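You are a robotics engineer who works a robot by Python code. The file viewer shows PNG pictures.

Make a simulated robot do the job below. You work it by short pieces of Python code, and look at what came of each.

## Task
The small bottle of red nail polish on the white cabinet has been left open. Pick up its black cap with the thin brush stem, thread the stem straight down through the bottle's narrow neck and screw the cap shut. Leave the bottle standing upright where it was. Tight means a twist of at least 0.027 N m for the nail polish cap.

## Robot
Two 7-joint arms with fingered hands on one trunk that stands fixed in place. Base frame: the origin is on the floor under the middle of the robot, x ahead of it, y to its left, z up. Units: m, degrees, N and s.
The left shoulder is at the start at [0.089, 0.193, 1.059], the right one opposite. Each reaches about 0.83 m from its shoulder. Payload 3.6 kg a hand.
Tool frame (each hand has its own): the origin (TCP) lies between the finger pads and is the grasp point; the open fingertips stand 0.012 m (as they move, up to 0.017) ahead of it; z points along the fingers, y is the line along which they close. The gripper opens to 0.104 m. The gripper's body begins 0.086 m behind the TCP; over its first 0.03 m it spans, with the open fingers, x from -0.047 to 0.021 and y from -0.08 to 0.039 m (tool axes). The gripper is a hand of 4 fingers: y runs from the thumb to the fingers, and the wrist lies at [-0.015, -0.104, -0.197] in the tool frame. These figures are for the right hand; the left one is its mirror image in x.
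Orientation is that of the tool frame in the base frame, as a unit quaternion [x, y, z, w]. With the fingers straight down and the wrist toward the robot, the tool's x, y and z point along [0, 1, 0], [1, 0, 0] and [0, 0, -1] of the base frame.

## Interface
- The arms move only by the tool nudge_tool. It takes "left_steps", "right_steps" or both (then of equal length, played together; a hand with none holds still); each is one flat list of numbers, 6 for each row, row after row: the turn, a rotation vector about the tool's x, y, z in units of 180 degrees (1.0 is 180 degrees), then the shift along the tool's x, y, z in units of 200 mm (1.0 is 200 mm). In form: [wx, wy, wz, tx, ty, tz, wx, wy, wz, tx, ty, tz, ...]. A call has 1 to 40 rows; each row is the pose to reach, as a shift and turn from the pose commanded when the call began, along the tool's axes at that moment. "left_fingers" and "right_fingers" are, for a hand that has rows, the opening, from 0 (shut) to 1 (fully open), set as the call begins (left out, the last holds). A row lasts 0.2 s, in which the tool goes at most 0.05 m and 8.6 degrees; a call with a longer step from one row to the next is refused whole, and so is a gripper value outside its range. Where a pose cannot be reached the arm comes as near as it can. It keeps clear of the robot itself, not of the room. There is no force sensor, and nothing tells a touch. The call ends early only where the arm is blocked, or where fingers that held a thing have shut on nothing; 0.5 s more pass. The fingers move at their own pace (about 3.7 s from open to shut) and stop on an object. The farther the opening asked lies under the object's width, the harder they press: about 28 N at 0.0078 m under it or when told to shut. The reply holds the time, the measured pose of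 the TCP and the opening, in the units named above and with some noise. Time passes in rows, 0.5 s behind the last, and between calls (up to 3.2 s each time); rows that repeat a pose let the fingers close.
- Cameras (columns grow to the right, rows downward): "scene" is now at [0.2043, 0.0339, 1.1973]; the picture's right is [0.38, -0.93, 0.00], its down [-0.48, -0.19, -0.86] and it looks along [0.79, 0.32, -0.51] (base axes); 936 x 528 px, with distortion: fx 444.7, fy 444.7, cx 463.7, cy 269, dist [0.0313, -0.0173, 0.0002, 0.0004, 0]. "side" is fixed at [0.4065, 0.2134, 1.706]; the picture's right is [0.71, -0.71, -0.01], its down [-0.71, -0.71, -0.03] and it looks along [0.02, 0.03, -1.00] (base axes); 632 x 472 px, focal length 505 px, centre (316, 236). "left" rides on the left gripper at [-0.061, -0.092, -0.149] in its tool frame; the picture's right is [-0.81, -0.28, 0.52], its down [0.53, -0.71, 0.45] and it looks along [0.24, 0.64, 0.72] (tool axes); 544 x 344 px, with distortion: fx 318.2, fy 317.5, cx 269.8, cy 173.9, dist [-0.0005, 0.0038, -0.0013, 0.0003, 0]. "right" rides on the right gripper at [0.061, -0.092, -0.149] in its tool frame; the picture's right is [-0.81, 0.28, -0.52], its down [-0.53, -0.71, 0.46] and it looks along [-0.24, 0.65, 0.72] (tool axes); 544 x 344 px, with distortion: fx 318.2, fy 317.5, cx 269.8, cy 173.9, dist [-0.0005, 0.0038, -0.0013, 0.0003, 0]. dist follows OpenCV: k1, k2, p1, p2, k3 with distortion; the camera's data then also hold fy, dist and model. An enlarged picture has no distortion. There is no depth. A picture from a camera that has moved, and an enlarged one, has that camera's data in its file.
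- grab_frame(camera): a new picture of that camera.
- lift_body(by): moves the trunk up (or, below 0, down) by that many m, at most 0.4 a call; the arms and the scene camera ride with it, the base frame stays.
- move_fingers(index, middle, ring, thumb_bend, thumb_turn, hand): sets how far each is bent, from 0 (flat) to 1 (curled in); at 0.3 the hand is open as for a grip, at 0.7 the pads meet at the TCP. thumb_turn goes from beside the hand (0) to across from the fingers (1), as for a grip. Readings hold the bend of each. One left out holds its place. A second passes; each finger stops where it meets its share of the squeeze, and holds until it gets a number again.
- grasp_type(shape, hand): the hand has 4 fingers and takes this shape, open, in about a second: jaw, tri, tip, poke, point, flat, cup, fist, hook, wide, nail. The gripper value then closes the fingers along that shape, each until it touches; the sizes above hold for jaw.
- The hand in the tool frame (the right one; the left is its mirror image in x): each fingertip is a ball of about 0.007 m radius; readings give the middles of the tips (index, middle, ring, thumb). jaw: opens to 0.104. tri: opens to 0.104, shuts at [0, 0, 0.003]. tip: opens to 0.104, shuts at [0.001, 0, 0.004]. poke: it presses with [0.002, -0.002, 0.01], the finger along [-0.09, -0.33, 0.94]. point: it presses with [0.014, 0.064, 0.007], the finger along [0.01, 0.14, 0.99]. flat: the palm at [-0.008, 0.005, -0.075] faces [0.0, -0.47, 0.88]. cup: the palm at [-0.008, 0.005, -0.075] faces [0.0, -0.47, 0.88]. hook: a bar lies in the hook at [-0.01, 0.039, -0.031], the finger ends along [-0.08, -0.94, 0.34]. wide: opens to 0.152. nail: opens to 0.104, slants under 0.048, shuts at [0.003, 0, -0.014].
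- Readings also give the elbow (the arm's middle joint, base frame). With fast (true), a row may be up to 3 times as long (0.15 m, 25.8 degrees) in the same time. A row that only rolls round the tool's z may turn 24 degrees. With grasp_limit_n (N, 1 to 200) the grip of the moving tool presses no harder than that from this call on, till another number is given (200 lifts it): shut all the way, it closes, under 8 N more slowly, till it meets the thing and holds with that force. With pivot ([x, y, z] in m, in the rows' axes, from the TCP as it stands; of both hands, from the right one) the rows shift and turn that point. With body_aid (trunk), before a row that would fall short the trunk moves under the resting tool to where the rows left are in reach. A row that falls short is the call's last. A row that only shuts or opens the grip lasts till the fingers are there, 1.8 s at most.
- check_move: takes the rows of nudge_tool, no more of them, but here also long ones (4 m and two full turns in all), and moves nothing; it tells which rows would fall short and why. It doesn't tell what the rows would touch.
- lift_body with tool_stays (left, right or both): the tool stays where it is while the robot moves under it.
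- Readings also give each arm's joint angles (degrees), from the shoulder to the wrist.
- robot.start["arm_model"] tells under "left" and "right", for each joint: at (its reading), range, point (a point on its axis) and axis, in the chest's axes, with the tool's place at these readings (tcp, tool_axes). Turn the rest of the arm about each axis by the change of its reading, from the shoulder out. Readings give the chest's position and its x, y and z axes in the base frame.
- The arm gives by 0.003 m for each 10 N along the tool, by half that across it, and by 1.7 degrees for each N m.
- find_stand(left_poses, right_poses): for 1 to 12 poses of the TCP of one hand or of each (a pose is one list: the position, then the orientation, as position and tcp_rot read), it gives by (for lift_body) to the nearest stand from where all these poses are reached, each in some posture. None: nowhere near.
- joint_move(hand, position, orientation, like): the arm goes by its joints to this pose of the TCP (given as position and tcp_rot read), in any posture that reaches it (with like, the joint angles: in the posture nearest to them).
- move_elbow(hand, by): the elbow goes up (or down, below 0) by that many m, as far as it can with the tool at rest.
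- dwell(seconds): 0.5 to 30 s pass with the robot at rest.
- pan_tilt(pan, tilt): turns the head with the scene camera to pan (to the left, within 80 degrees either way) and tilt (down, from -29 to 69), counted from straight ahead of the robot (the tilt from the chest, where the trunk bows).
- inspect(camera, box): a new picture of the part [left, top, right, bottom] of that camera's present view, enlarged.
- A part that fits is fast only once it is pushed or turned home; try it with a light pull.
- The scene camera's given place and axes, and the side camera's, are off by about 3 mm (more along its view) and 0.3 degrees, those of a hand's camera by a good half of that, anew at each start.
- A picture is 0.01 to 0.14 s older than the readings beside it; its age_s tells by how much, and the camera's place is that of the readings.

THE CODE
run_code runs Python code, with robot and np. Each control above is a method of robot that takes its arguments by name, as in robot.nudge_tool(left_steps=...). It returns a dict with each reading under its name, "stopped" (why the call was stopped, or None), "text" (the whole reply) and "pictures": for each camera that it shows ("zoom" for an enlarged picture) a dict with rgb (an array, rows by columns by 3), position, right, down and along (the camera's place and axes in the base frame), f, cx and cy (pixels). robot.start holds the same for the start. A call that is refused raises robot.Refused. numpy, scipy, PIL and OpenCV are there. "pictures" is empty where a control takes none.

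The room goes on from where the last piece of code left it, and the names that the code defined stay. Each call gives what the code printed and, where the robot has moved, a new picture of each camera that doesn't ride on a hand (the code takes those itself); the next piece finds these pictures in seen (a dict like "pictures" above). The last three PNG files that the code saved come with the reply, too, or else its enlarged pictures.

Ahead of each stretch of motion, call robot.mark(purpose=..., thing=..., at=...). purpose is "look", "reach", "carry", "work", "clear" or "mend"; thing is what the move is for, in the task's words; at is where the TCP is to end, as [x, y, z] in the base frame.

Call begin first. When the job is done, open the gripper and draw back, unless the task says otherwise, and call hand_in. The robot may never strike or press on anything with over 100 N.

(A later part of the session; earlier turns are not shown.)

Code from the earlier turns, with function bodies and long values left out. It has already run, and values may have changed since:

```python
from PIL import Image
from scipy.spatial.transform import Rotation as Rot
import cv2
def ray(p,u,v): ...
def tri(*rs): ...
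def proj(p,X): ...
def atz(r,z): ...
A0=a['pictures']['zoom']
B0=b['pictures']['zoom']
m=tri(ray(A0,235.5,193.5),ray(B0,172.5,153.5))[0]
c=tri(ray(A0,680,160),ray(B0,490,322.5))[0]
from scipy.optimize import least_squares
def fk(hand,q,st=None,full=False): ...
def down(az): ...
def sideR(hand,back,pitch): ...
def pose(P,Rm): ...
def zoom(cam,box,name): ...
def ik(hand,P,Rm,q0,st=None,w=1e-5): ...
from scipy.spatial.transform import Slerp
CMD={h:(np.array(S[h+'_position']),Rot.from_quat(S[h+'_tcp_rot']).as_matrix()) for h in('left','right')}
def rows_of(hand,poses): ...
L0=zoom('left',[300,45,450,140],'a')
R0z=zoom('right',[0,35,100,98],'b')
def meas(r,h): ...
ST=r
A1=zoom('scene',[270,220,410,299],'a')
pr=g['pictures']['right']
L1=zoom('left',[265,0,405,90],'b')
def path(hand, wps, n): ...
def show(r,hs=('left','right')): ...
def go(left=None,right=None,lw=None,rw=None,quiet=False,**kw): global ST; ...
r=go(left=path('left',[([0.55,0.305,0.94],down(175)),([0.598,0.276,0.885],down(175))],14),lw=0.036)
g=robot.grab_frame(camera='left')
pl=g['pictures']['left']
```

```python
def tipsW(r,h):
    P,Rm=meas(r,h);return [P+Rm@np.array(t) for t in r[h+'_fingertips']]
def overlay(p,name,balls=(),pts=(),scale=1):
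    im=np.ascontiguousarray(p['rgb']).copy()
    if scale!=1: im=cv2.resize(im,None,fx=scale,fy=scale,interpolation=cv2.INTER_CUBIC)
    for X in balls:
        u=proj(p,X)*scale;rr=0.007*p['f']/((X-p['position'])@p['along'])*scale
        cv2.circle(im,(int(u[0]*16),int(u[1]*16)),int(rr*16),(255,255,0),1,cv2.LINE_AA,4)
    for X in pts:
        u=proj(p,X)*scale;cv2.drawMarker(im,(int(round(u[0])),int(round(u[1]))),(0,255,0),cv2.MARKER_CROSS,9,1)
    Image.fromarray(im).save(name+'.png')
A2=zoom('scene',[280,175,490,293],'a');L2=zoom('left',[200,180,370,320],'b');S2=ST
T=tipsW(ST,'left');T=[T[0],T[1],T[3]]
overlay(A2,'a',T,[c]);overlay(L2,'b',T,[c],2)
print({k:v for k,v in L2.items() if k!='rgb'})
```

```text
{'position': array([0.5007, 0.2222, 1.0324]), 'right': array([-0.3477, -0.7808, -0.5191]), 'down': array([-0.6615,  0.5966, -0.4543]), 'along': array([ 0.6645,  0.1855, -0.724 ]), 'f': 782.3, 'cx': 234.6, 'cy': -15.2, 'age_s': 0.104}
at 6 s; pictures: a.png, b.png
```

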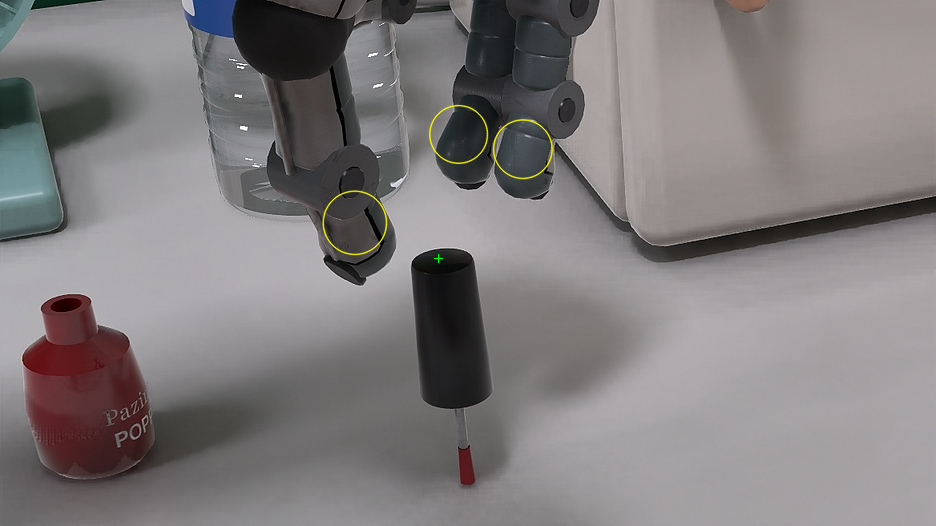

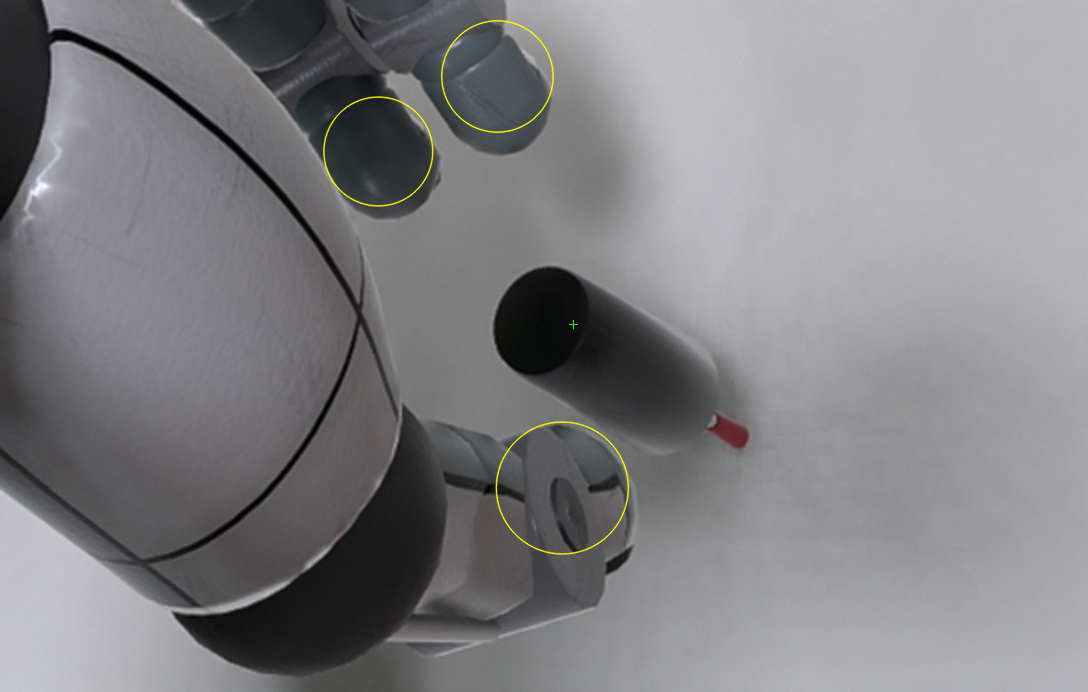

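```python
def corr(p,e):
    # e: shift (3) and small turn (3) in the camera's own axes
    M=np.column_stack([p['right'],p['down'],p['along']]);q=dict(p)
    q['position']=p['position']+M@e[:3];M2=M@Rot.from_rotvec(e[3:]).as_matrix()
    q['right'],q['down'],q['along']=M2.T;return q
views={'A0':('scene',A0),'A1':('scene',A1),'A2':('scene',A2),'B0':('side',B0),'L0':('left',L0),'L1':('left',L1),'L2':('left',L2),'R0':('right',R0z)}
obs=[('A0','top',680,160),('B0','top',490,322.5),('L0','top',304.5,49),('R0','top',189.5,80.5),('A1','top',730.5,96),('A2','top',442.5,261),('L2','top',270.3,160.2),
('A0','tip',702.5,396),('L0','tip',340.5,145.5),('R0','tip',196,296),('A1','tip',769,427),('L1','tip',421.5,112),('A2','tip',467.5,482),('L2','tip',370,218.5),
('A0','bt',699,358),('R0','bt',195.5,263),('A1','bt',763,373),('L1','bt',413,90),('A2','bt',463.5,446),('L2','bt',356.5,211),
('A0','m',235.5,193.5),('B0','m',172.5,153.5),('L0','m',149,240),('A1','m',170,161),('L1','m',173,221),('A2','m',65.5,304.5)]
fobs=[('A2',0,524,169),('A2',1,463,156),('A2',3,363,244),('L2',0,248.5,50.5),('L2',1,192.5,82.5),('L2',3,285,246)]
cams=['scene','side','left','right'];vk=list(views)
sig={'scene':np.r_[.003,.003,.004,[np.radians(.3)]*3]*.7,'side':np.r_[.003,.003,.004,[np.radians(.3)]*3]*.7}
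sig['left']=sig['right']=sig['scene']*0.6
sv=np.r_[[.0003]*3,[np.radians(.08)]*3]
def unpack(x):
    E={k:x[9+6*i:15+6*i]*sig[k] for i,k in enumerate(cams)}
    V={k:corr(views[k][1],E[views[k][0]]+x[33+6*i:39+6*i]*sv) for i,k in enumerate(vk)}
    X={'top':x[[0,1,2]],'tip':x[[0,1,3]],'bt':x[[0,1,4]],'m':x[5:8]}
    return E,V,X
def res(x):
    E,V,X=unpack(x);out=[]
    for v,n,u,w in obs: out+=list((proj(V[v],X[n])-[u,w])/1.0)
    P,Rm=meas(S2,'left')
    for v,i,u,w in fobs:
        t=np.array(S2['left_fingertips'][i])+x[8]*0.002*np.array([0,0.5 if i==3 else -0.5,0.87]);W=P+Rm@t
        out+=list((proj(V[v],W)-[u,w])/V[v]['f']*((W-V[v]['position'])@V[v]['along'])/0.0007)
    return np.r_[out,x[8:]]
x0=np.r_[c,0.798,0.809,m,np.zeros(25+6*len(vk))]
s=least_squares(res,x0,x_scale='jac');E,V,X=unpack(s.x)
print(X,s.x[8],s.cost);print(np.sqrt(np.diag(np.linalg.inv(s.jac.T@s.jac)))[:9]);print({k:(v[:3]*1e3,np.degrees(v[3:])) for k,v in E.items()});print(s.fun[:62].round(1));print(s.x[33:].reshape(-1,6).round(1))
P,Rm=meas(S2,'left');print('cap top in tool',Rm.T@(X['top']-P))
```

```text
{'top': array([0.6013, 0.2778, 0.8626]), 'tip': array([0.6013, 0.2778, 0.7991]), 'bt': array([0.6013, 0.2778, 0.8099]), 'm': array([0.5772, 0.3743, 0.8438])} 0.9137647804434158 18.80266578157634
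[0.0007 0.0005 0.0009 0.001  0.001  0.0007 0.0006 0.0009 0.3057]
{'scene': (array([ 0.4828, -2.2627, -2.6863]), array([ 0.0419, -0.1653,  0.1982])), 'side': (array([ 0.4764, -0.5161, -2.9451]), array([0.1649, 0.0338, 0.0248])), 'left': (array([ 0.4729, -1.0269, -0.9075]), array([ 0.119 , -0.0028,  0.0956])), 'right': (array([-0.703 , -1.3153,  0.0638]), array([ 0.1207, -0.0936,  0.1063]))}
[ 0.9  0.4  0.7  0.4  0.4 -0.8  0.4  0.9  0.6 -0.7 -0.3 -0.9  1.3 -0.
 -0.5 -0.5  0.   0.7 -0.1 -0.8 -0.3 -0.  -0.2  0.9 -0.1  0.7 -0.5  0.5
 -0.4 -0.6 -0.5 -0.4 -0.3  0.7 -0.  -0.4 -0.1  0.9 -1.  -0.4 -0.   0.6
 -0.7 -0.5 -0.2  0.2 -0.   0.   0.2 -0.9  0.4 -0.2  0.6  0.1 -0.4 -0.5
  0.4 -0.8  1.  -0.8 -0.1  1.1]
[[ 0.  -0.1  0.1  0.3 -0.1 -0.1]
 [ 0.  -0.1 -0.1 -0.  -0.2  0.3]
 [-0.  -0.  -0.1 -0.2 -0.1  0.2]
 [ 0.  -0.  -0.1  0.3  0.1  0. ]
 [ 0.2  0.  -0.1 -0.1  0.5  0.2]
 [-0.  -0.4 -0.1  0.9 -0.2 -0. ]
 [-0.   0.2  0.1 -0.2 -0.3  0.3]
 [-0.1 -0.2  0.   0.6 -0.5  0.5]]
cap top in tool [0.0029 0.0039 0.0233]
at 6 s; pictures: none, as the robot has not moved
```

```python
C=X['top'].copy();M0=X['m'].copy();ZT=0.799
CMD['left']=meas(ST,'left')
r=go(left=path('left',[([0.6003,0.2776,0.879],down(175)),([0.6003,0.2776,0.858],down(175))],6),lw=0.024)
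A3=zoom('scene',[320,215,445,290],'a');L3=zoom('left',[225,190,345,285],'b');S3=ST
T=tipsW(ST,'left');T=[T[0],T[1],T[3]]
overlay(corr(A3,E['scene']),'a',T,[C,X['bt']]);overlay(corr(L3,E['left']),'b',T,[C,X['bt']],2)
```

```text
t 7.9 stopped None chest [0.1032, -0.0007, 0.9499]
left [0.6018 0.2789 0.856 ] err mm [ 1.5  1.3 -2. ] deg [ 0.16 -0.01  0.22] w 0.0232 [0.6, 0.61, 0.95, 0.61, 1.0] 
  tips [[-0.0094, 0.0197, 0.0039], [0.0091, 0.0187, 0.0046], [0.0252, -0.0076, -0.055], [0.0004, -0.0204, 0.0029]] 
  q [-30.6, 115.0, 88.8, 104.6, 79.6, -72.6, 36.9] elbow [0.2674, 0.4637, 0.9855]
at 8 s; pictures: scene, side, a.png, b.png
```

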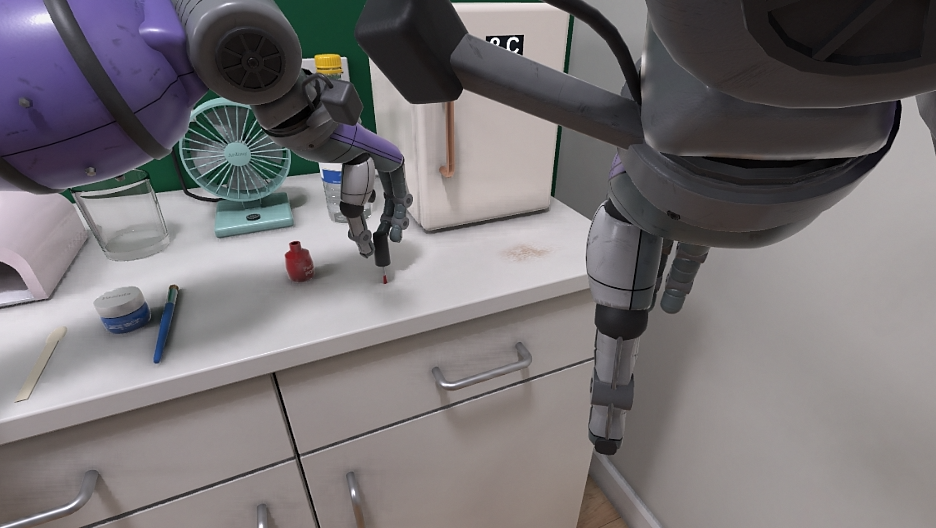

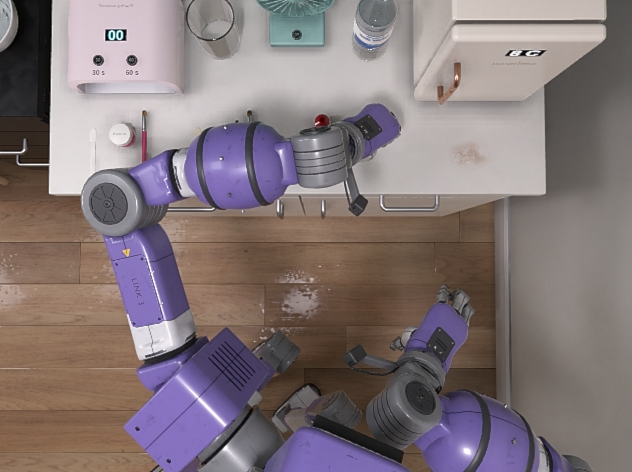

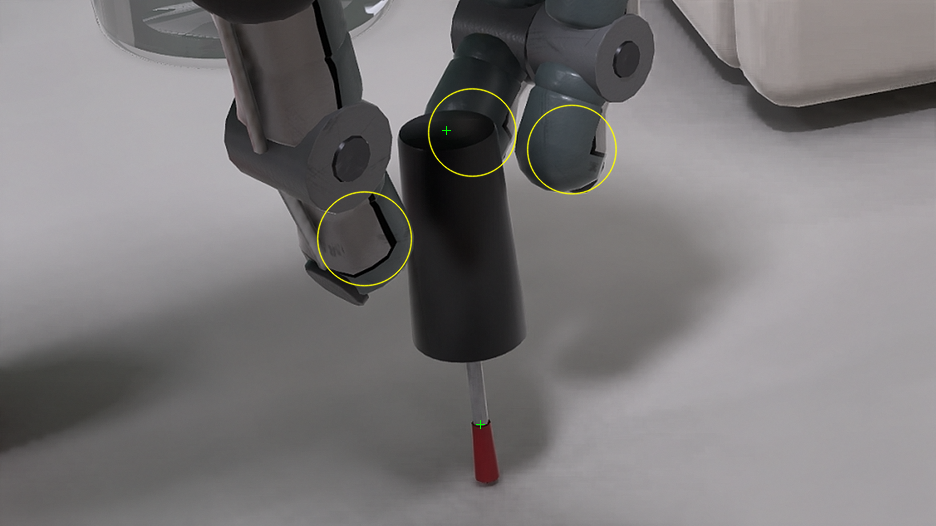

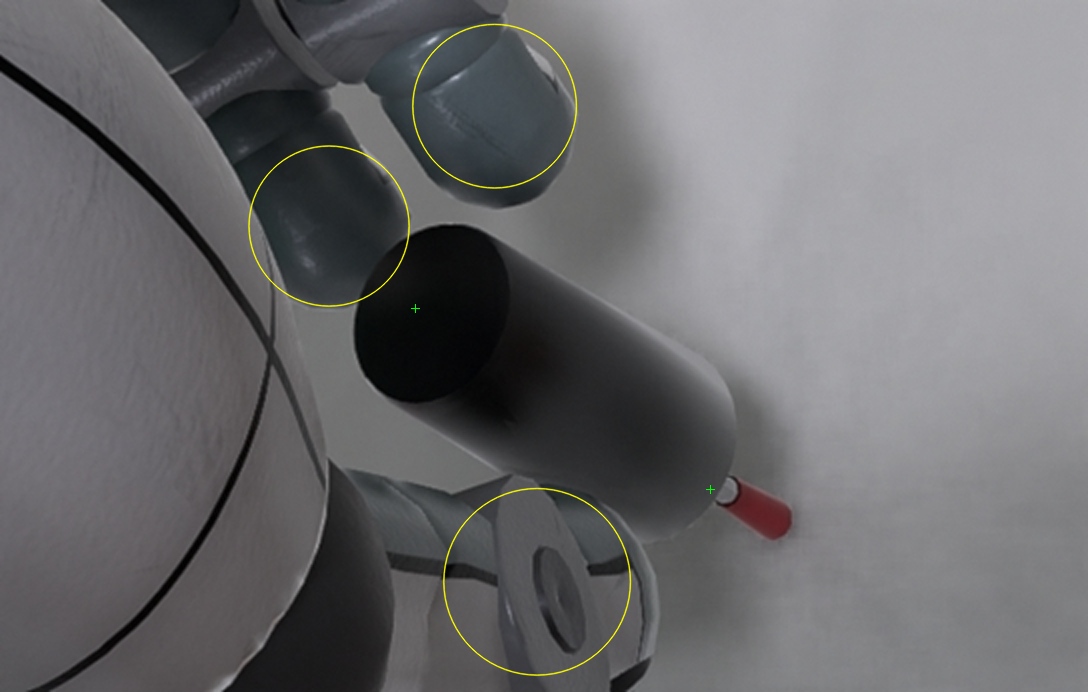

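```python
views.update({'A3':('scene',A3),'L3':('left',L3)})
obs+=[('A3','top',447.5,130.5),('A3','bt',482,423),('A3','tip',487,479),('L3','top',216,156.7),('L3','bt',365,245.5),('L3','tip',388,260.5)]
fobs+=[('A3',0,562,147),('A3',3,366,250),('L3',0,247.5,62),('L3',1,168,115),('L3',3,280,292)]
vk=list(views);STS={'2':S2,'3':S3}
svh=np.r_[[.0006]*3,[np.radians(.1)]*3];svs=np.r_[[.0002]*3,[np.radians(.03)]*3]
def unpack(x):
    E={k:x[9+6*i:15+6*i]*sig[k] for i,k in enumerate(cams)};V={};H={}
    for i,k in enumerate(vk):
        cam,p=views[k];n=x[33+6*i:39+6*i]*(svh if cam in('left','right') else svs)
        q=corr(p,n);V[k]=corr(q,E[cam])
        if k in('L2','L3'):
            D=np.column_stack([q['right'],q['down'],q['along']])@np.linalg.inv(np.column_stack([p['right'],p['down'],p['along']]))
            P,Rm=meas(STS[k[1]],'left');H[k[1]]=(q['position']+D@(P-p['position']),D@Rm)
    X={'top':x[[0,1,2]],'tip':x[[0,1,3]],'bt':x[[0,1,4]],'m':x[5:8]}
    return E,V,X,H
def res(x):
    E,V,X,H=unpack(x);out=[]
    for v,n,u,w in obs: out+=list((proj(V[v],X[n])-[u,w])/1.0)
    for v,i,u,w in fobs:
        P,Rm=H[v[1]]
        t=np.array(STS[v[1]]['left_fingertips'][i])+x[8]*0.002*np.array([0,0.5 if i==3 else -0.5,0.87]);W=P+Rm@t
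        out+=list((proj(V[v],W)-[u,w])/V[v]['f']*((W-V[v]['position'])@V[v]['along'])/0.0007)
    return np.r_[out,x[8:]]
x0=np.r_[c,0.798,0.809,m,np.zeros(25+6*len(vk))]
s=least_squares(res,x0,x_scale='jac');E,V,X,H=unpack(s.x)
print(X,s.x[8],s.cost);print({k:(v[:3]*1e3,np.degrees(v[3:])) for k,v in E.items()});print(s.x[33:].reshape(-1,6).round(1))
for k in H:
    P,Rm=H[k];print(k,P,'cap top in tool',Rm.T@(X['top']-P))
```

```text
{'top': array([0.6007, 0.2774, 0.8629]), 'tip': array([0.6007, 0.2774, 0.7996]), 'bt': array([0.6007, 0.2774, 0.8103]), 'm': array([0.5765, 0.3739, 0.8443])} 0.5440107014571537 29.9874325937714
{'scene': (array([ 0.1509, -2.0348, -3.2514]), array([ 0.0563, -0.1351,  0.2601])), 'side': (array([ 0.4481, -0.4528, -2.7504]), array([0.154 , 0.0308, 0.0397])), 'left': (array([ 0.1834, -1.2882, -0.5387]), array([0.1084, 0.0061, 0.1822])), 'right': (array([-0.7406, -1.002 ,  0.2253]), array([ 0.101 , -0.0879,  0.09  ]))}
[[ 0.2 -0.2  0.2  0.5  0.3 -0.1]
 [ 0.  -0.1 -0.   0.  -0.1  0.1]
 [-0.   0.2 -0.  -0.3  0.   0. ]
 [ 0.  -0.  -0.1  0.1  0.   0. ]
 [ 0.4 -0.1 -0.3  0.2  0.7  0.2]
 [ 0.2 -0.7 -0.2  0.9  0.2  0.1]
 [ 0.9  0.8  0.2 -0.4  0.2  0.1]
 [-0.3 -0.4  0.   0.6 -0.6  0.6]
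 [-0.2  0.  -0.1 -0.2 -0.3  0.1]
 [-0.8  0.3  0.5 -0.3 -1.   0.4]]
2 [0.5966 0.2751 0.8853] cap top in tool [0.0027 0.0038 0.0223]
3 [0.6021 0.2797 0.8561] cap top in tool [-0.0024 -0.0012 -0.0068]
at 8 s; pictures: none, as the robot has not moved
```

```python
CMD['left']=(np.array([0.6017,0.2792,0.8564]),Rot.from_rotvec(np.radians([0.05,0,0.25])).as_matrix()@down(175))
r=go(left=path('left',[([0.5998,0.2772,0.857],down(175))],2))
A4=zoom('scene',[320,215,445,290],'a');L4=zoom('left',[225,190,345,285],'b');S4=ST
P,Rm=meas(ST,'left')
want=[P+Rm@np.array([0.0002,0.001,z]) for z in(-0.006,0.0467)]
T=tipsW(ST,'left');T=[T[0],T[1],T[3]]
overlay(corr(A4,E['scene']),'a',T,want);overlay(corr(L4,E['left']),'b',T,want,2)
```

```text
t 8.7 stopped None chest [0.1033, -0.0007, 0.9499]
left [0.5993 0.2769 0.8565] err mm [-0.5 -0.3 -0.5] deg [ 0.08 -0.08  0.22] w 0.0232 [0.6, 0.61, 0.95, 0.61, 1.0] 
  tips [[-0.0094, 0.0197, 0.0039], [0.0091, 0.0187, 0.0046], [0.0252, -0.0076, -0.055], [0.0004, -0.0204, 0.0029]] 
  q [-30.4, 114.9, 88.7, 105.2, 79.5, -72.7, 37.4] elbow [0.2674, 0.4637, 0.9855]
at 9 s; pictures: scene, side, a.png, b.png
```

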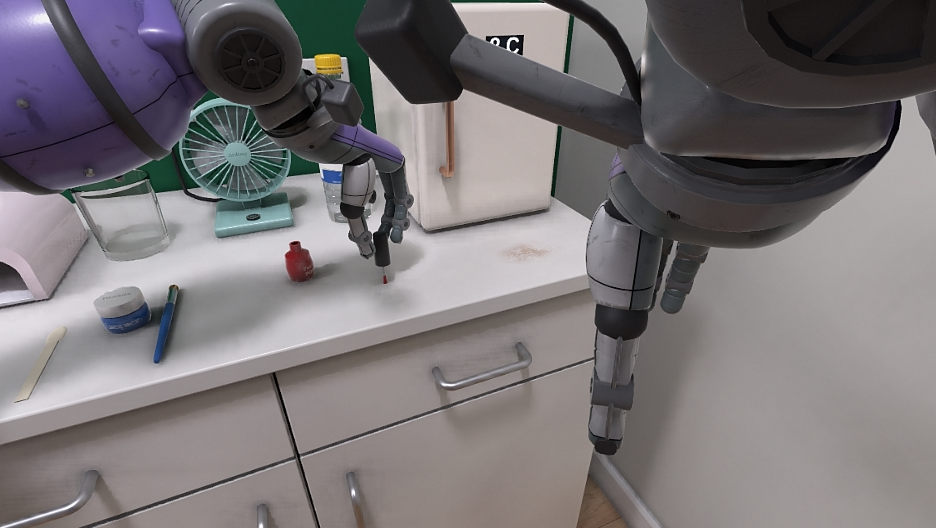

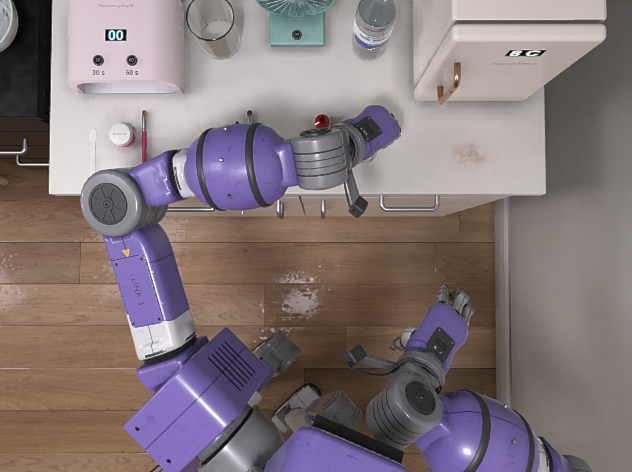

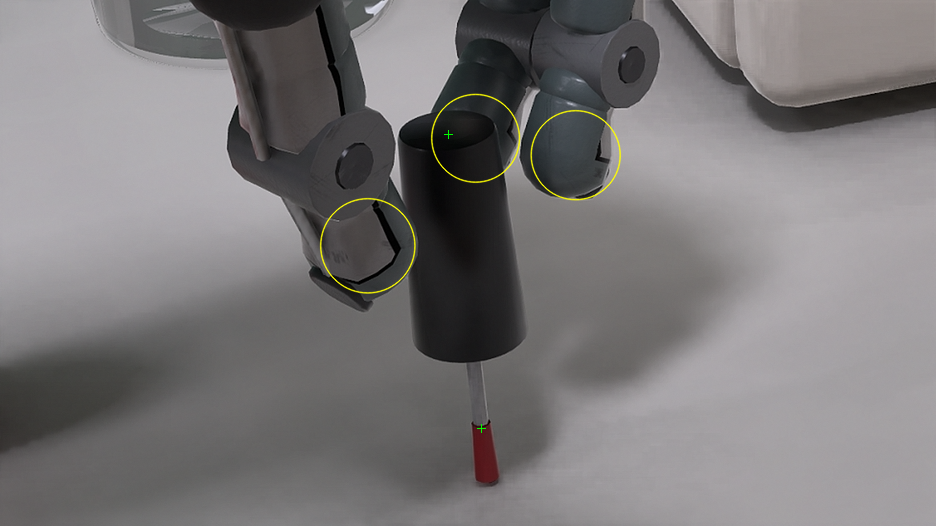

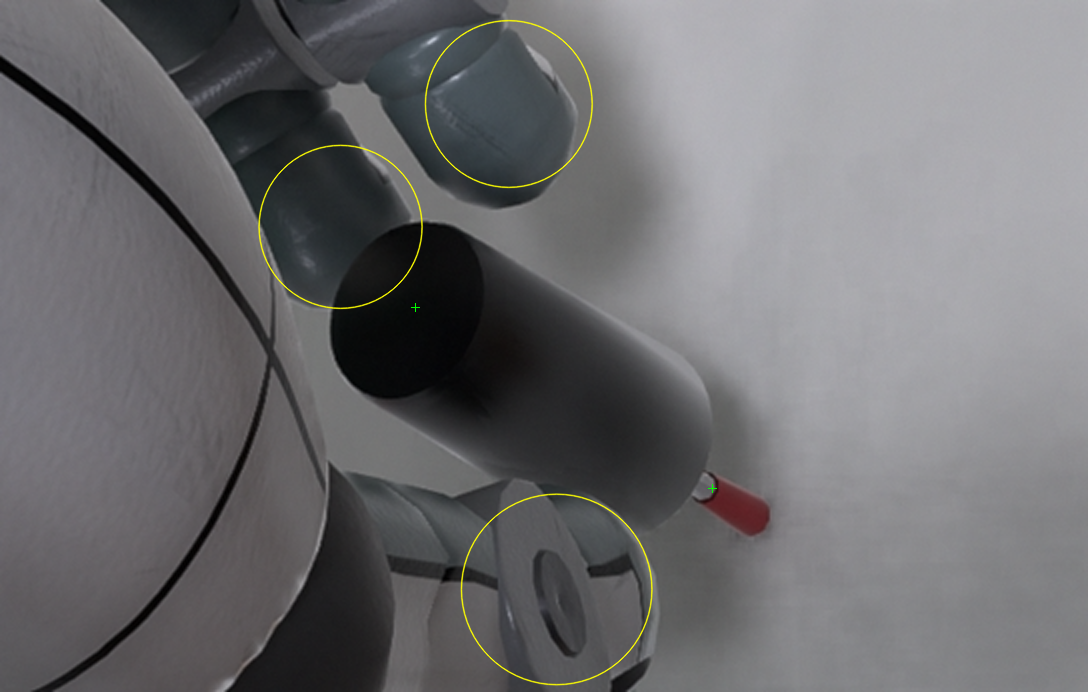

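```python
r=go(left=[CMD['left']],lw=0.0,grasp_limit_n=7)
print(r['text'])
A5=zoom('scene',[320,215,445,290],'a');L5=zoom('left',[225,190,345,285],'b');S5=ST
for L,St in((L2,S2),(L3,S3),(L4,S4),(L5,S5)):
    P,Rm=meas(St,'left');print(Rm.T@(L['position']-P),Rm.T@L['along'],L['f'],L['cx'],L['cy'])
overlay(L5,'b',scale=2)
```

```text
t 10.2 stopped None chest [0.1033, -0.0007, 0.9499]
left [0.5993 0.277  0.8569] err mm [-0.5 -0.2 -0.1] deg [ 0.08 -0.08  0.22] w 0.0074 [0.67, 0.67, 0.98, 0.67, 1.0] 
  tips [[-0.0097, 0.0106, 0.004], [0.0089, 0.011, 0.0036], [0.0254, -0.0067, -0.0603], [0.0001, -0.0114, 0.0028]] 
  q [-30.4, 114.9, 88.7, 105.2, 79.5, -72.8, 37.4] elbow [0.2674, 0.4637, 0.9855]
time: 10.2
left_position: [0.5993, 0.277, 0.8569]
left_tcp_rot: [0.736, 0.677, 0.001, 0.0]
left_grip_width: 0.0074
left_shape: tri
left_bend: [0.67, 0.67, 0.98, 0.67, 1.0]
left_fingertips: [[-0.0097, 0.0106, 0.004], [0.0089, 0.011, 0.0036], [0.0254, -0.0067, -0.0603], [0.0001, -0.0114, 0.0028]]
left_joint angles: [-30.4, 114.9, 88.7, 105.2, 79.5, -72.8, 37.4]
left_elbow: [0.2674, 0.4637, 0.9855]
right_position: [0.4515, 0.0255, 0.9041]
right_tcp_rot: [0.707, 0.707, 0.0, 0.0]
right_grip_width: 0.1035
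right_shape: jaw
right_bend: [0.3, 0.3, 0.3, 0.3, 0.97]
right_fingertips: [[0.0058, 0.0586, 0.0031], [-0.0113, 0.0587, 0.0036], [-0.0279, 0.0595, 0.0], [-0.0005, -0.0586, 0.0018]]
right_joint angles: [145.6, 17.5, -69.2, 120.7, -102.8, 112.1, -83.3]
right_elbow: [0.41, -0.2582, 1.019]
left joints allow a turn about the tool's z of: [120.0, -100.0]
trunk travel left (down, up): [-0.167, 0.369]
chest position: [0.1033, -0.0007, 0.9499]
chest axes: [[0.7513, 0.0, -0.6599], [0.0, 1.0, 0.0], [0.6599, 0.0, 0.7513]]
head pan, tilt: [22.0, 31.0]
[-0.0618 -0.0911 -0.1465] [0.2467 0.6443 0.724 ] 782.3 234.6 -15.2
[-0.0621 -0.0927 -0.1492] [0.2443 0.6448 0.7243] 1152.6 216.8 -58.4
[-0.0604 -0.0908 -0.147 ] [0.2444 0.6438 0.7251] 1152.6 216.8 -58.4
[-0.0604 -0.0908 -0.147 ] [0.2445 0.6435 0.7253] 1152.6 216.8 -58.4
at 10 s; pictures: scene, side, a.png, b.png
```

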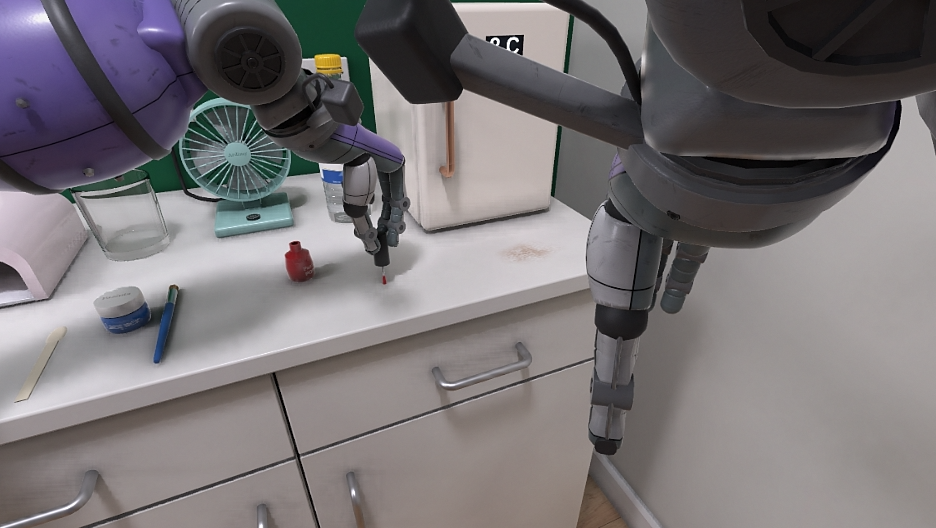

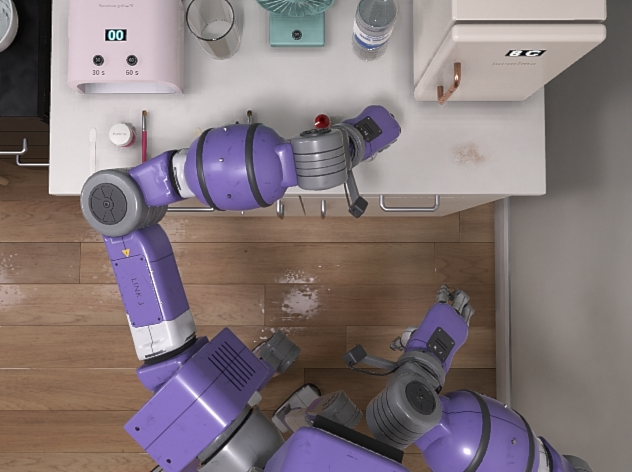

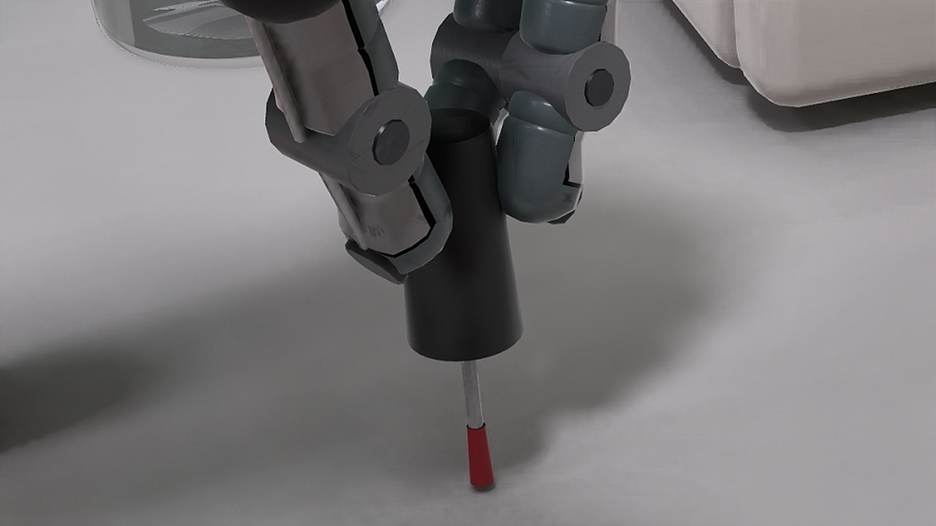

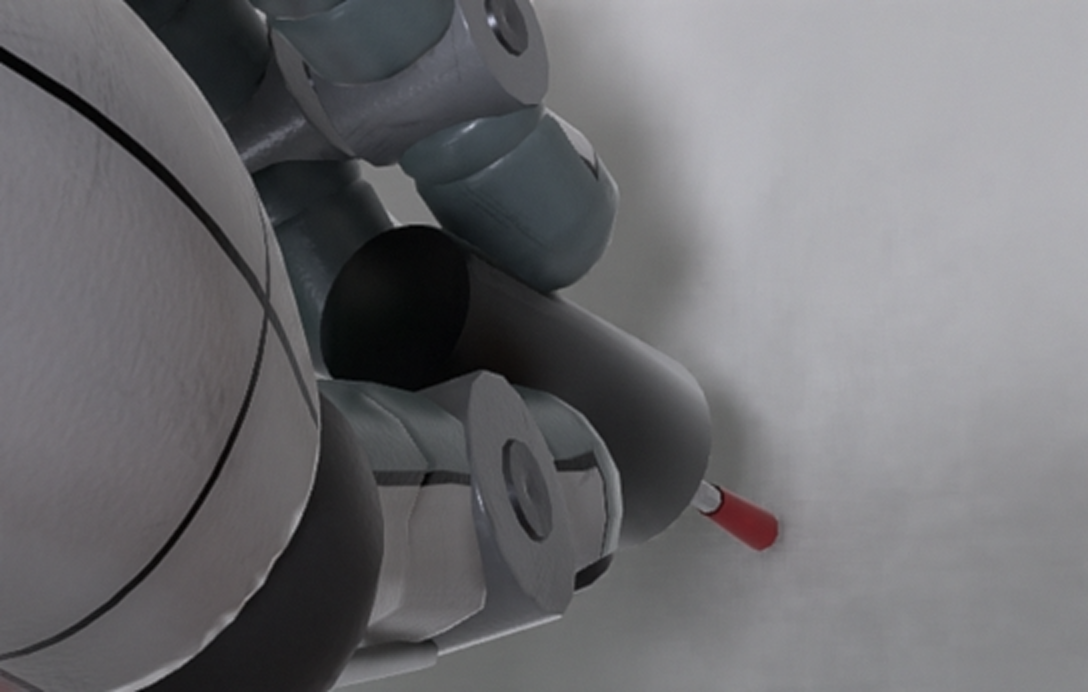

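```python
for L,St in((L2,S2),(L3,S3),(L4,S4),(L5,S5)):
    print(L['position']-L2['position'],meas(St,'left')[0]-meas(S2,'left')[0],fk('left',St['left_joint angles'],St)[0])
robot.mark(purpose='carry',thing='black cap',at=[0.576,0.374,0.912])
P0=CMD['left'][0];D=down(175)
r=go(left=path('left',[(P0+[0,0,0.05],D),(P0+[0,0,0.07],D),([0.576,0.3737,0.925],D),([0.576,0.3737,0.912],D)],16))
A6=zoom('scene',[225,178,415,290],'a');L6=zoom('left',[235,200,375,310],'b');S6=ST
overlay(L6,'b',scale=2)
```

```text
[0. 0. 0.] [0. 0. 0.] [0.5977 0.2739 0.8854]
[ 0.0035  0.0021 -0.0274] [ 0.0046  0.0037 -0.0299] [0.6022 0.2778 0.8571]
[ 0.0029  0.0019 -0.0291] [ 0.0021  0.0017 -0.0294] [0.6005 0.276  0.8575]
[ 0.0029  0.002  -0.0287] [ 0.0021  0.0018 -0.029 ] [0.6002 0.2762 0.8573]
t 13.6 stopped None chest [0.1024, 0.0013, 0.9488]
left [0.5755 0.3732 0.912 ] err mm [-0.5 -0.5  0. ] deg [ 0.16 -0.01  0.22] w 0.0072 [0.67, 0.67, 1.0, 0.67, 1.0] 
  tips [[-0.0097, 0.0106, 0.004], [0.0087, 0.0109, 0.0036], [0.0249, -0.0049, -0.065], [0.0001, -0.0114, 0.0028]] 
  q [-23.5, 106.9, 91.2, 96.2, 88.1, -79.3, 19.1] elbow [0.226, 0.4847, 0.9861]
at 14 s; pictures: scene, side, a.png, b.png
```

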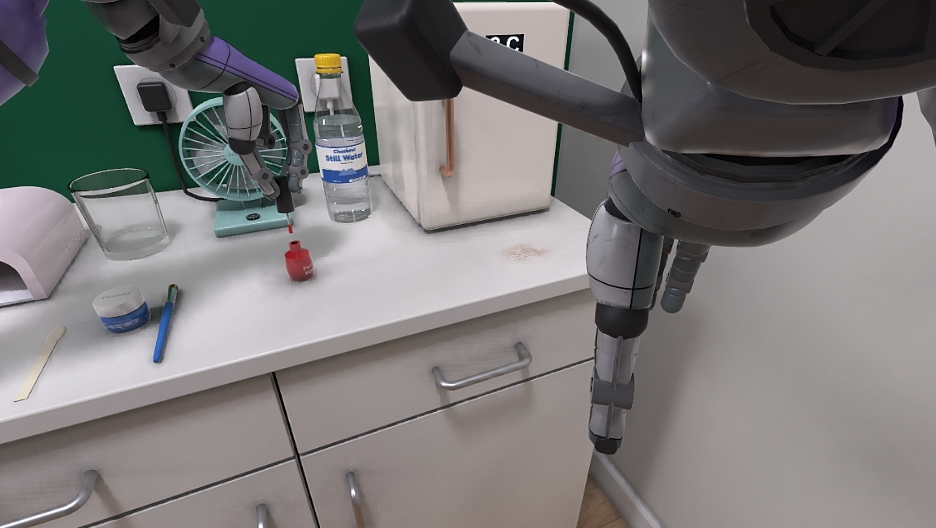

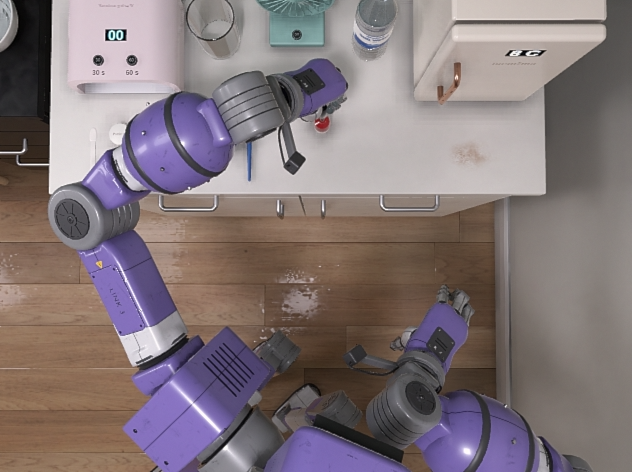

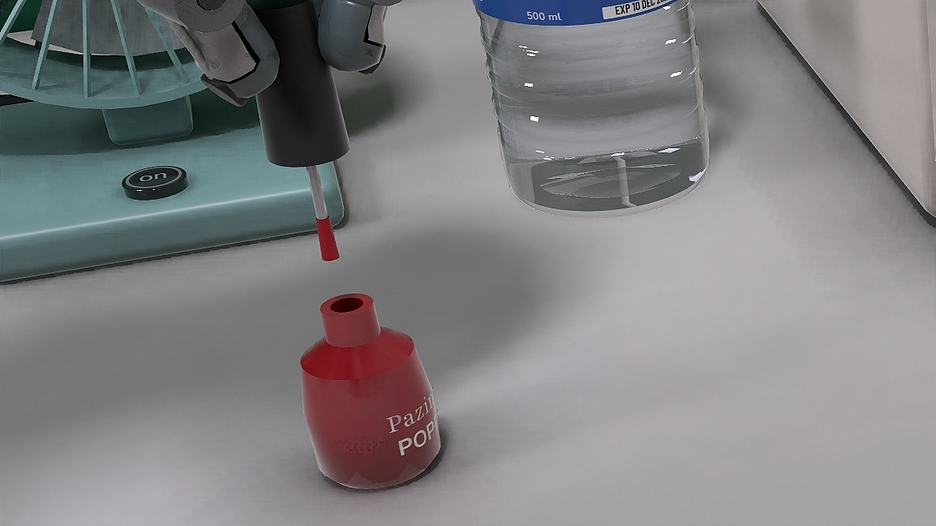

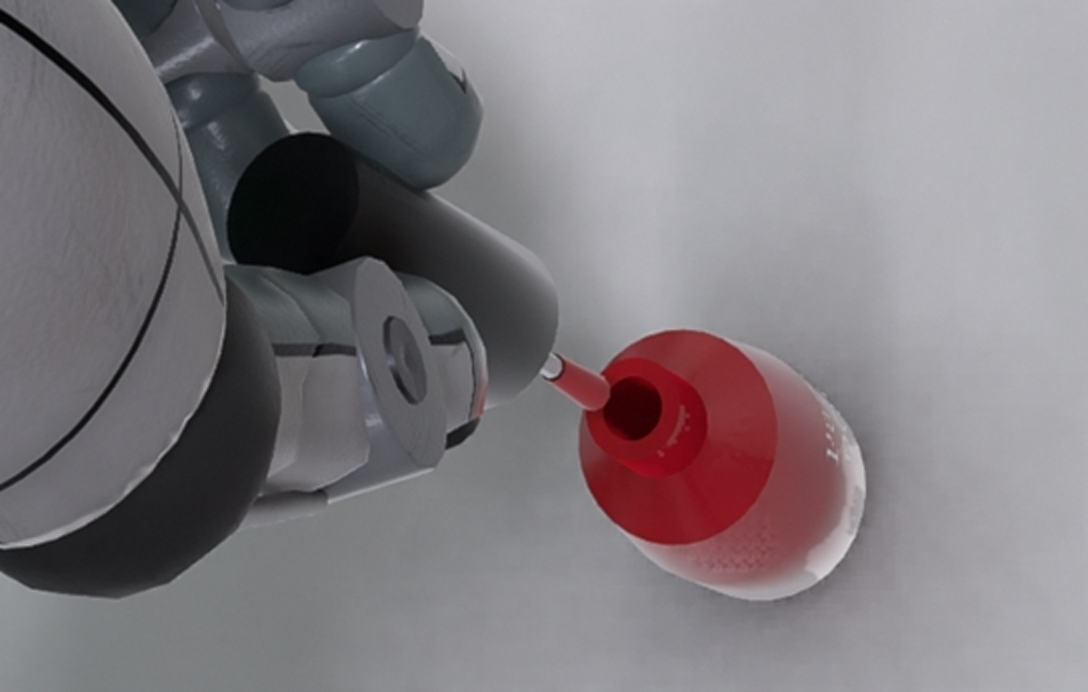

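```python
a6,l6=corr(A6,E['scene']),corr(L6,E['left'])
print('mouth',tri(ray(a6,346.5,305),ray(l6,316.3,204)),'tip',tri(ray(a6,331,258),ray(l6,297,197)),'bt',tri(ray(a6,322.5,218),ray(l6,276.5,183.7)))
BACK,PIT=-73,33
RG=sideR('right',BACK,PIT);bk=np.array([np.cos(np.radians(BACK)),np.sin(np.radians(BACK)),0])
M0=X['m'].copy()
G=np.array([M0[0],M0[1],0.8212])+0.0035*bk+0.0005*RG[:,1]
PRE=G+0.035*bk+[0,0,0.012]
CMD['right']=(np.array([0.4515,0.0250,0.9042]),down(180))
pp=path('right',[([0.56,0.13,0.89],Slerp([0,1],Rot.from_matrix([down(180),RG]))(0.6).as_matrix()),(PRE+0.07*bk+[0,0,0.025],RG),(PRE,RG)],24)
print(robot.check_move(right_steps=rows_of('right',pp+[(G,RG)]))['text'])
q=ST['right_joint angles'];last=CMD['right']
for P,Rm in pp+[(G,RG)]:
    q,e,er=ik('right',P,Rm,q,ST);pts=fk('right',q,ST,True)[2]
    print(P,q.round(0),round(e,4),'elb',pts[3].round(2),'wr',pts[5].round(2),'cam',(P+Rm@[0.061,-0.092,-0.149]).round(3),round(np.degrees(Rot.from_matrix(Rm@last[1].T).magnitude()),1));last=(P,Rm)
print(np.array([0.576,0.374,0.866])+down(175)@[-0.061,-0.092,-0.149])
```

```text
mouth (array([0.5775, 0.3742, 0.8439]), [0.000510970603257771, 0.0005109706032579352]) tip (array([0.5755, 0.3739, 0.8573]), [0.0003401361404315183, 0.00034013614043157766]) bt (array([0.5758, 0.3739, 0.8675]), [0.0004067522185140235, 0.00040675221851413937])
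every row is in reach
right fingertips at the last pose, as now bent (base frame): [[0.632, 0.393, 0.825], [0.635, 0.386, 0.81], [0.639, 0.374, 0.798], [0.521, 0.355, 0.82]]
[0.4529 0.0263 0.904 ] [ 145.   18.  -69.  121. -103.  112.  -84.] 0.0 elb [ 0.41 -0.26  1.02] wr [0.35 0.01 1.1 ] cam [0.361 0.086 1.054] 0.5
[0.457  0.0304 0.9035] [ 145.   18.  -69.  120. -104.  110.  -84.] 0.0 elb [ 0.41 -0.26  1.02] wr [0.35 0.01 1.1 ] cam [0.365 0.086 1.055] 1.4
[0.4636 0.0371 0.9025] [ 144.   18.  -69.  119. -105.  108.  -85.] 0.0 elb [ 0.41 -0.26  1.01] wr [0.36 0.01 1.1 ] cam [0.372 0.086 1.056] 2.2
[0.4725 0.0465 0.9011] [ 142.   19.  -68.  118. -106.  105.  -86.] 0.0 elb [ 0.41 -0.27  1.  ] wr [0.37 0.01 1.1 ] cam [0.382 0.087 1.058] 3.0
[0.4832 0.0586 0.8993] [ 140.   19.  -68.  116. -108.  102.  -87.] 0.0 elb [ 0.42 -0.27  0.99] wr [0.39 0.   1.09] cam [0.393 0.088 1.059] 3.6
[0.4953 0.0731 0.8969] [ 138.   19.  -67.  114. -110.   98.  -89.] 0.0 elb [ 0.42 -0.27  0.98] wr [0.4  0.   1.09] cam [0.406 0.089 1.059] 4.2
[0.5082 0.0899 0.894 ] [ 136.   18.  -67.  112. -112.   93.  -90.] 0.0 elb [ 0.42 -0.26  0.97] wr [0.42 0.   1.08] cam [0.421 0.092 1.058] 4.6
[0.5215 0.1087 0.8906] [ 133.   18.  -67.  109. -114.   88.  -91.] 0.0 elb [ 0.42 -0.26  0.96] wr [0.44 0.01 1.07] cam [0.436 0.095 1.055] 4.8
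[0.5346 0.1291 0.8867] [ 130.   16.  -66.  106. -115.   82.  -93.] 0.0 elb [ 0.42 -0.25  0.94] wr [0.45 0.01 1.06] cam [0.452 0.1   1.05 ] 4.9
[0.547  0.1507 0.8824] [ 128.   15.  -66.  102. -117.   77.  -94.] 0.0 elb [ 0.43 -0.25  0.93] wr [0.47 0.02 1.04] cam [0.467 0.107 1.044] 4.9
[0.5584 0.173  0.8777] [ 125.   13.  -66.   98. -118.   71.  -96.] 0.0 elb [ 0.43 -0.23  0.92] wr [0.49 0.02 1.03] cam [0.481 0.115 1.036] 4.6
[0.5683 0.1954 0.8727] [ 123.   10.  -65.   94. -119.   66.  -97.] 0.0 elb [ 0.43 -0.22  0.9 ] wr [0.5  0.04 1.01] cam [0.494 0.125 1.028] 4.3
[0.5765 0.2172 0.8677] [ 121.    8.  -65.   90. -120.   61.  -99.] 0.0 elb [ 0.43 -0.21  0.89] wr [0.51 0.05 1.  ] cam [0.505 0.136 1.018] 3.8
[0.583  0.2381 0.8626] [ 119.    5.  -65.   86. -120.   57. -100.] 0.0 elb [ 0.43 -0.19  0.88] wr [0.52 0.06 0.98] cam [0.514 0.148 1.009] 3.3
[0.5877 0.2574 0.8576] [ 118.    2.  -65.   82. -120.   53. -102.] 0.0 elb [ 0.42 -0.18  0.88] wr [0.53 0.07 0.97] cam [0.521 0.159 1.   ] 2.7
[0.5908 0.2749 0.8528] [ 117.   -0.  -65.   78. -120.   50. -104.] 0.0 elb [ 0.42 -0.16  0.87] wr [0.54 0.09 0.96] cam [0.526 0.171 0.992] 2.2
[0.5924 0.2903 0.8485] [ 116.   -3.  -65.   75. -120.   48. -105.] 0.0 elb [ 0.42 -0.15  0.87] wr [0.54 0.1  0.95] cam [0.529 0.182 0.985] 1.6
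[0.5928 0.3034 0.8445] [ 116.   -5.  -66.   72. -120.   46. -106.] 0.0 elb [ 0.42 -0.14  0.86] wr [0.54 0.11 0.94] cam [0.53  0.193 0.979] 1.1
[0.5924 0.3142 0.8411] [ 115.   -6.  -66.   70. -120.   44. -106.] 0.0 elb [ 0.42 -0.13  0.86] wr [0.54 0.12 0.94] cam [0.531 0.201 0.975] 0.7
[0.5915 0.3228 0.8383] [ 115.   -8.  -66.   68. -120.   43. -107.] 0.0 elb [ 0.41 -0.12  0.86] wr [0.54 0.13 0.93] cam [0.53  0.209 0.971] 0.4
[0.5903 0.3292 0.8361] [ 115.   -9.  -66.   67. -120.   42. -107.] 0.0 elb [ 0.41 -0.12  0.86] wr [0.54 0.13 0.93] cam [0.529 0.215 0.969] 0.2
[0.5893 0.3337 0.8345] [ 115.  -10.  -66.   66. -121.   42. -107.] 0.0 elb [ 0.41 -0.11  0.86] wr [0.54 0.14 0.93] cam [0.528 0.219 0.967] 0.1
[0.5885 0.3363 0.8335] [ 115.  -10.  -66.   65. -121.   42. -107.] 0.0 elb [ 0.41 -0.11  0.86] wr [0.54 0.14 0.93] cam [0.527 0.222 0.966] 0.0
[0.5883 0.3372 0.8332] [ 115.  -10.  -66.   65. -121.   42. -107.] 0.0 elb [ 0.41 -0.11  0.86] wr [0.54 0.14 0.93] cam [0.527 0.223 0.966] 0.0
[0.578  0.3707 0.8212] [ 115.  -16.  -68.   59. -123.   39. -106.] 0.0 elb [ 0.4  -0.08  0.86] wr [0.53 0.17 0.92] cam [0.517 0.256 0.954] 0.0
[0.479  0.3213 1.015 ]
at 14 s; pictures: scene, side
```

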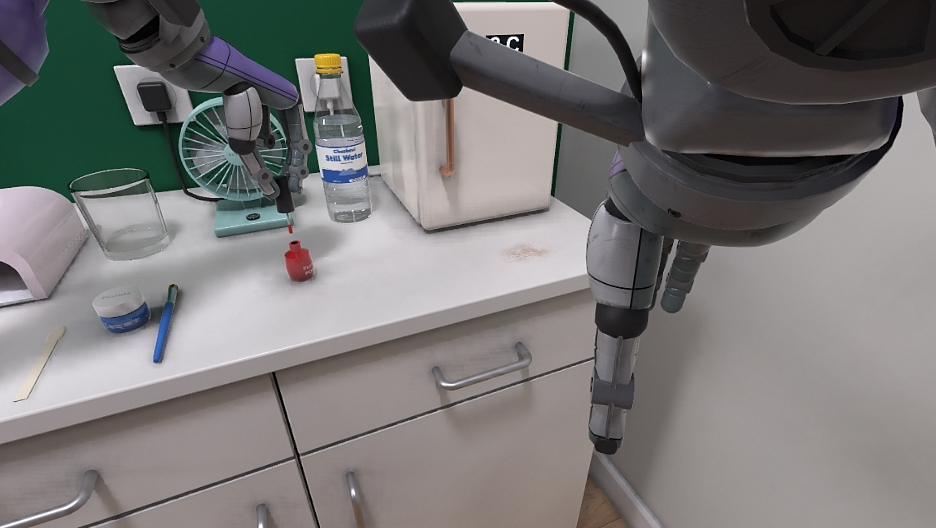

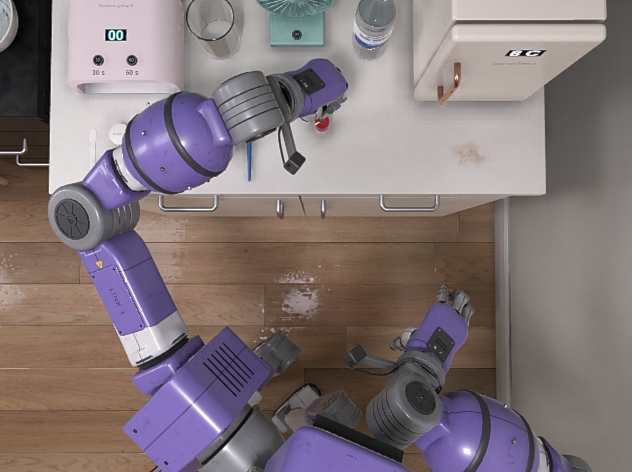

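```python
robot.mark(purpose='reach',thing='nail polish bottle',at=[float(v) for v in G])
r=robot.grasp_type(shape='tri',hand='right')
pp=path('right',[([0.56,0.13,0.89],Slerp([0,1],Rot.from_matrix([down(180),RG]))(0.6).as_matrix()),(PRE+0.07*bk+[0,0,0.025],RG),(PRE,RG)],20)
r=go(right=pp,rw=0.048);show(r,['left'])
A7=zoom('scene',[225,178,435,310],'a');g=robot.grab_frame(camera='right');R7=g['pictures']['right'];L7=robot.grab_frame(camera='left')['pictures']['left'];S7=ST
T=tipsW(ST,'right')
overlay(corr(A7,E['scene']),'a',T,[M0]);overlay(corr(R7,E['right']),'b',T,[M0],2);overlay(corr(L7,E['left']),'c',T,[M0],2)
```

```text
t 19.0 stopped None chest [0.1023, 0.0013, 0.9489]
right [0.5879 0.3393 0.8331] err mm [-0.4  2.1 -0.1] deg [-0.14  0.06 -0.11] w 0.0474 [0.52, 0.52, 0.95, 0.52, 1.0] 
  tips [[0.0087, 0.0318, 0.0043], [-0.0095, 0.0308, 0.004], [-0.0252, -0.0071, -0.0553], [-0.0004, -0.0324, 0.0034]] 
  q [126.6, -7.5, -84.3, 65.1, -109.8, 30.5, -97.0] elbow [0.423, -0.1237, 0.9122]
t 19.0 stopped None chest [0.1023, 0.0013, 0.9489]
left [0.5756 0.3728 0.9121] err mm [-0.4 -0.9  0.1] deg [ 0.08 -0.08  0.22] w 0.0078 [0.67, 0.67, 1.0, 0.67, 1.0] 
  tips [[-0.0075, 0.0101, 0.0037], [0.0093, 0.0105, 0.0038], [0.0247, -0.0042, -0.0652], [-0.0002, -0.0117, 0.0029]] 
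  q [-25.4, 107.0, 93.6, 96.2, 87.6, -79.8, 19.1] elbow [0.2272, 0.4812, 0.9832]
at 19 s; pictures: scene, side, a.png, b.png, c.png
```

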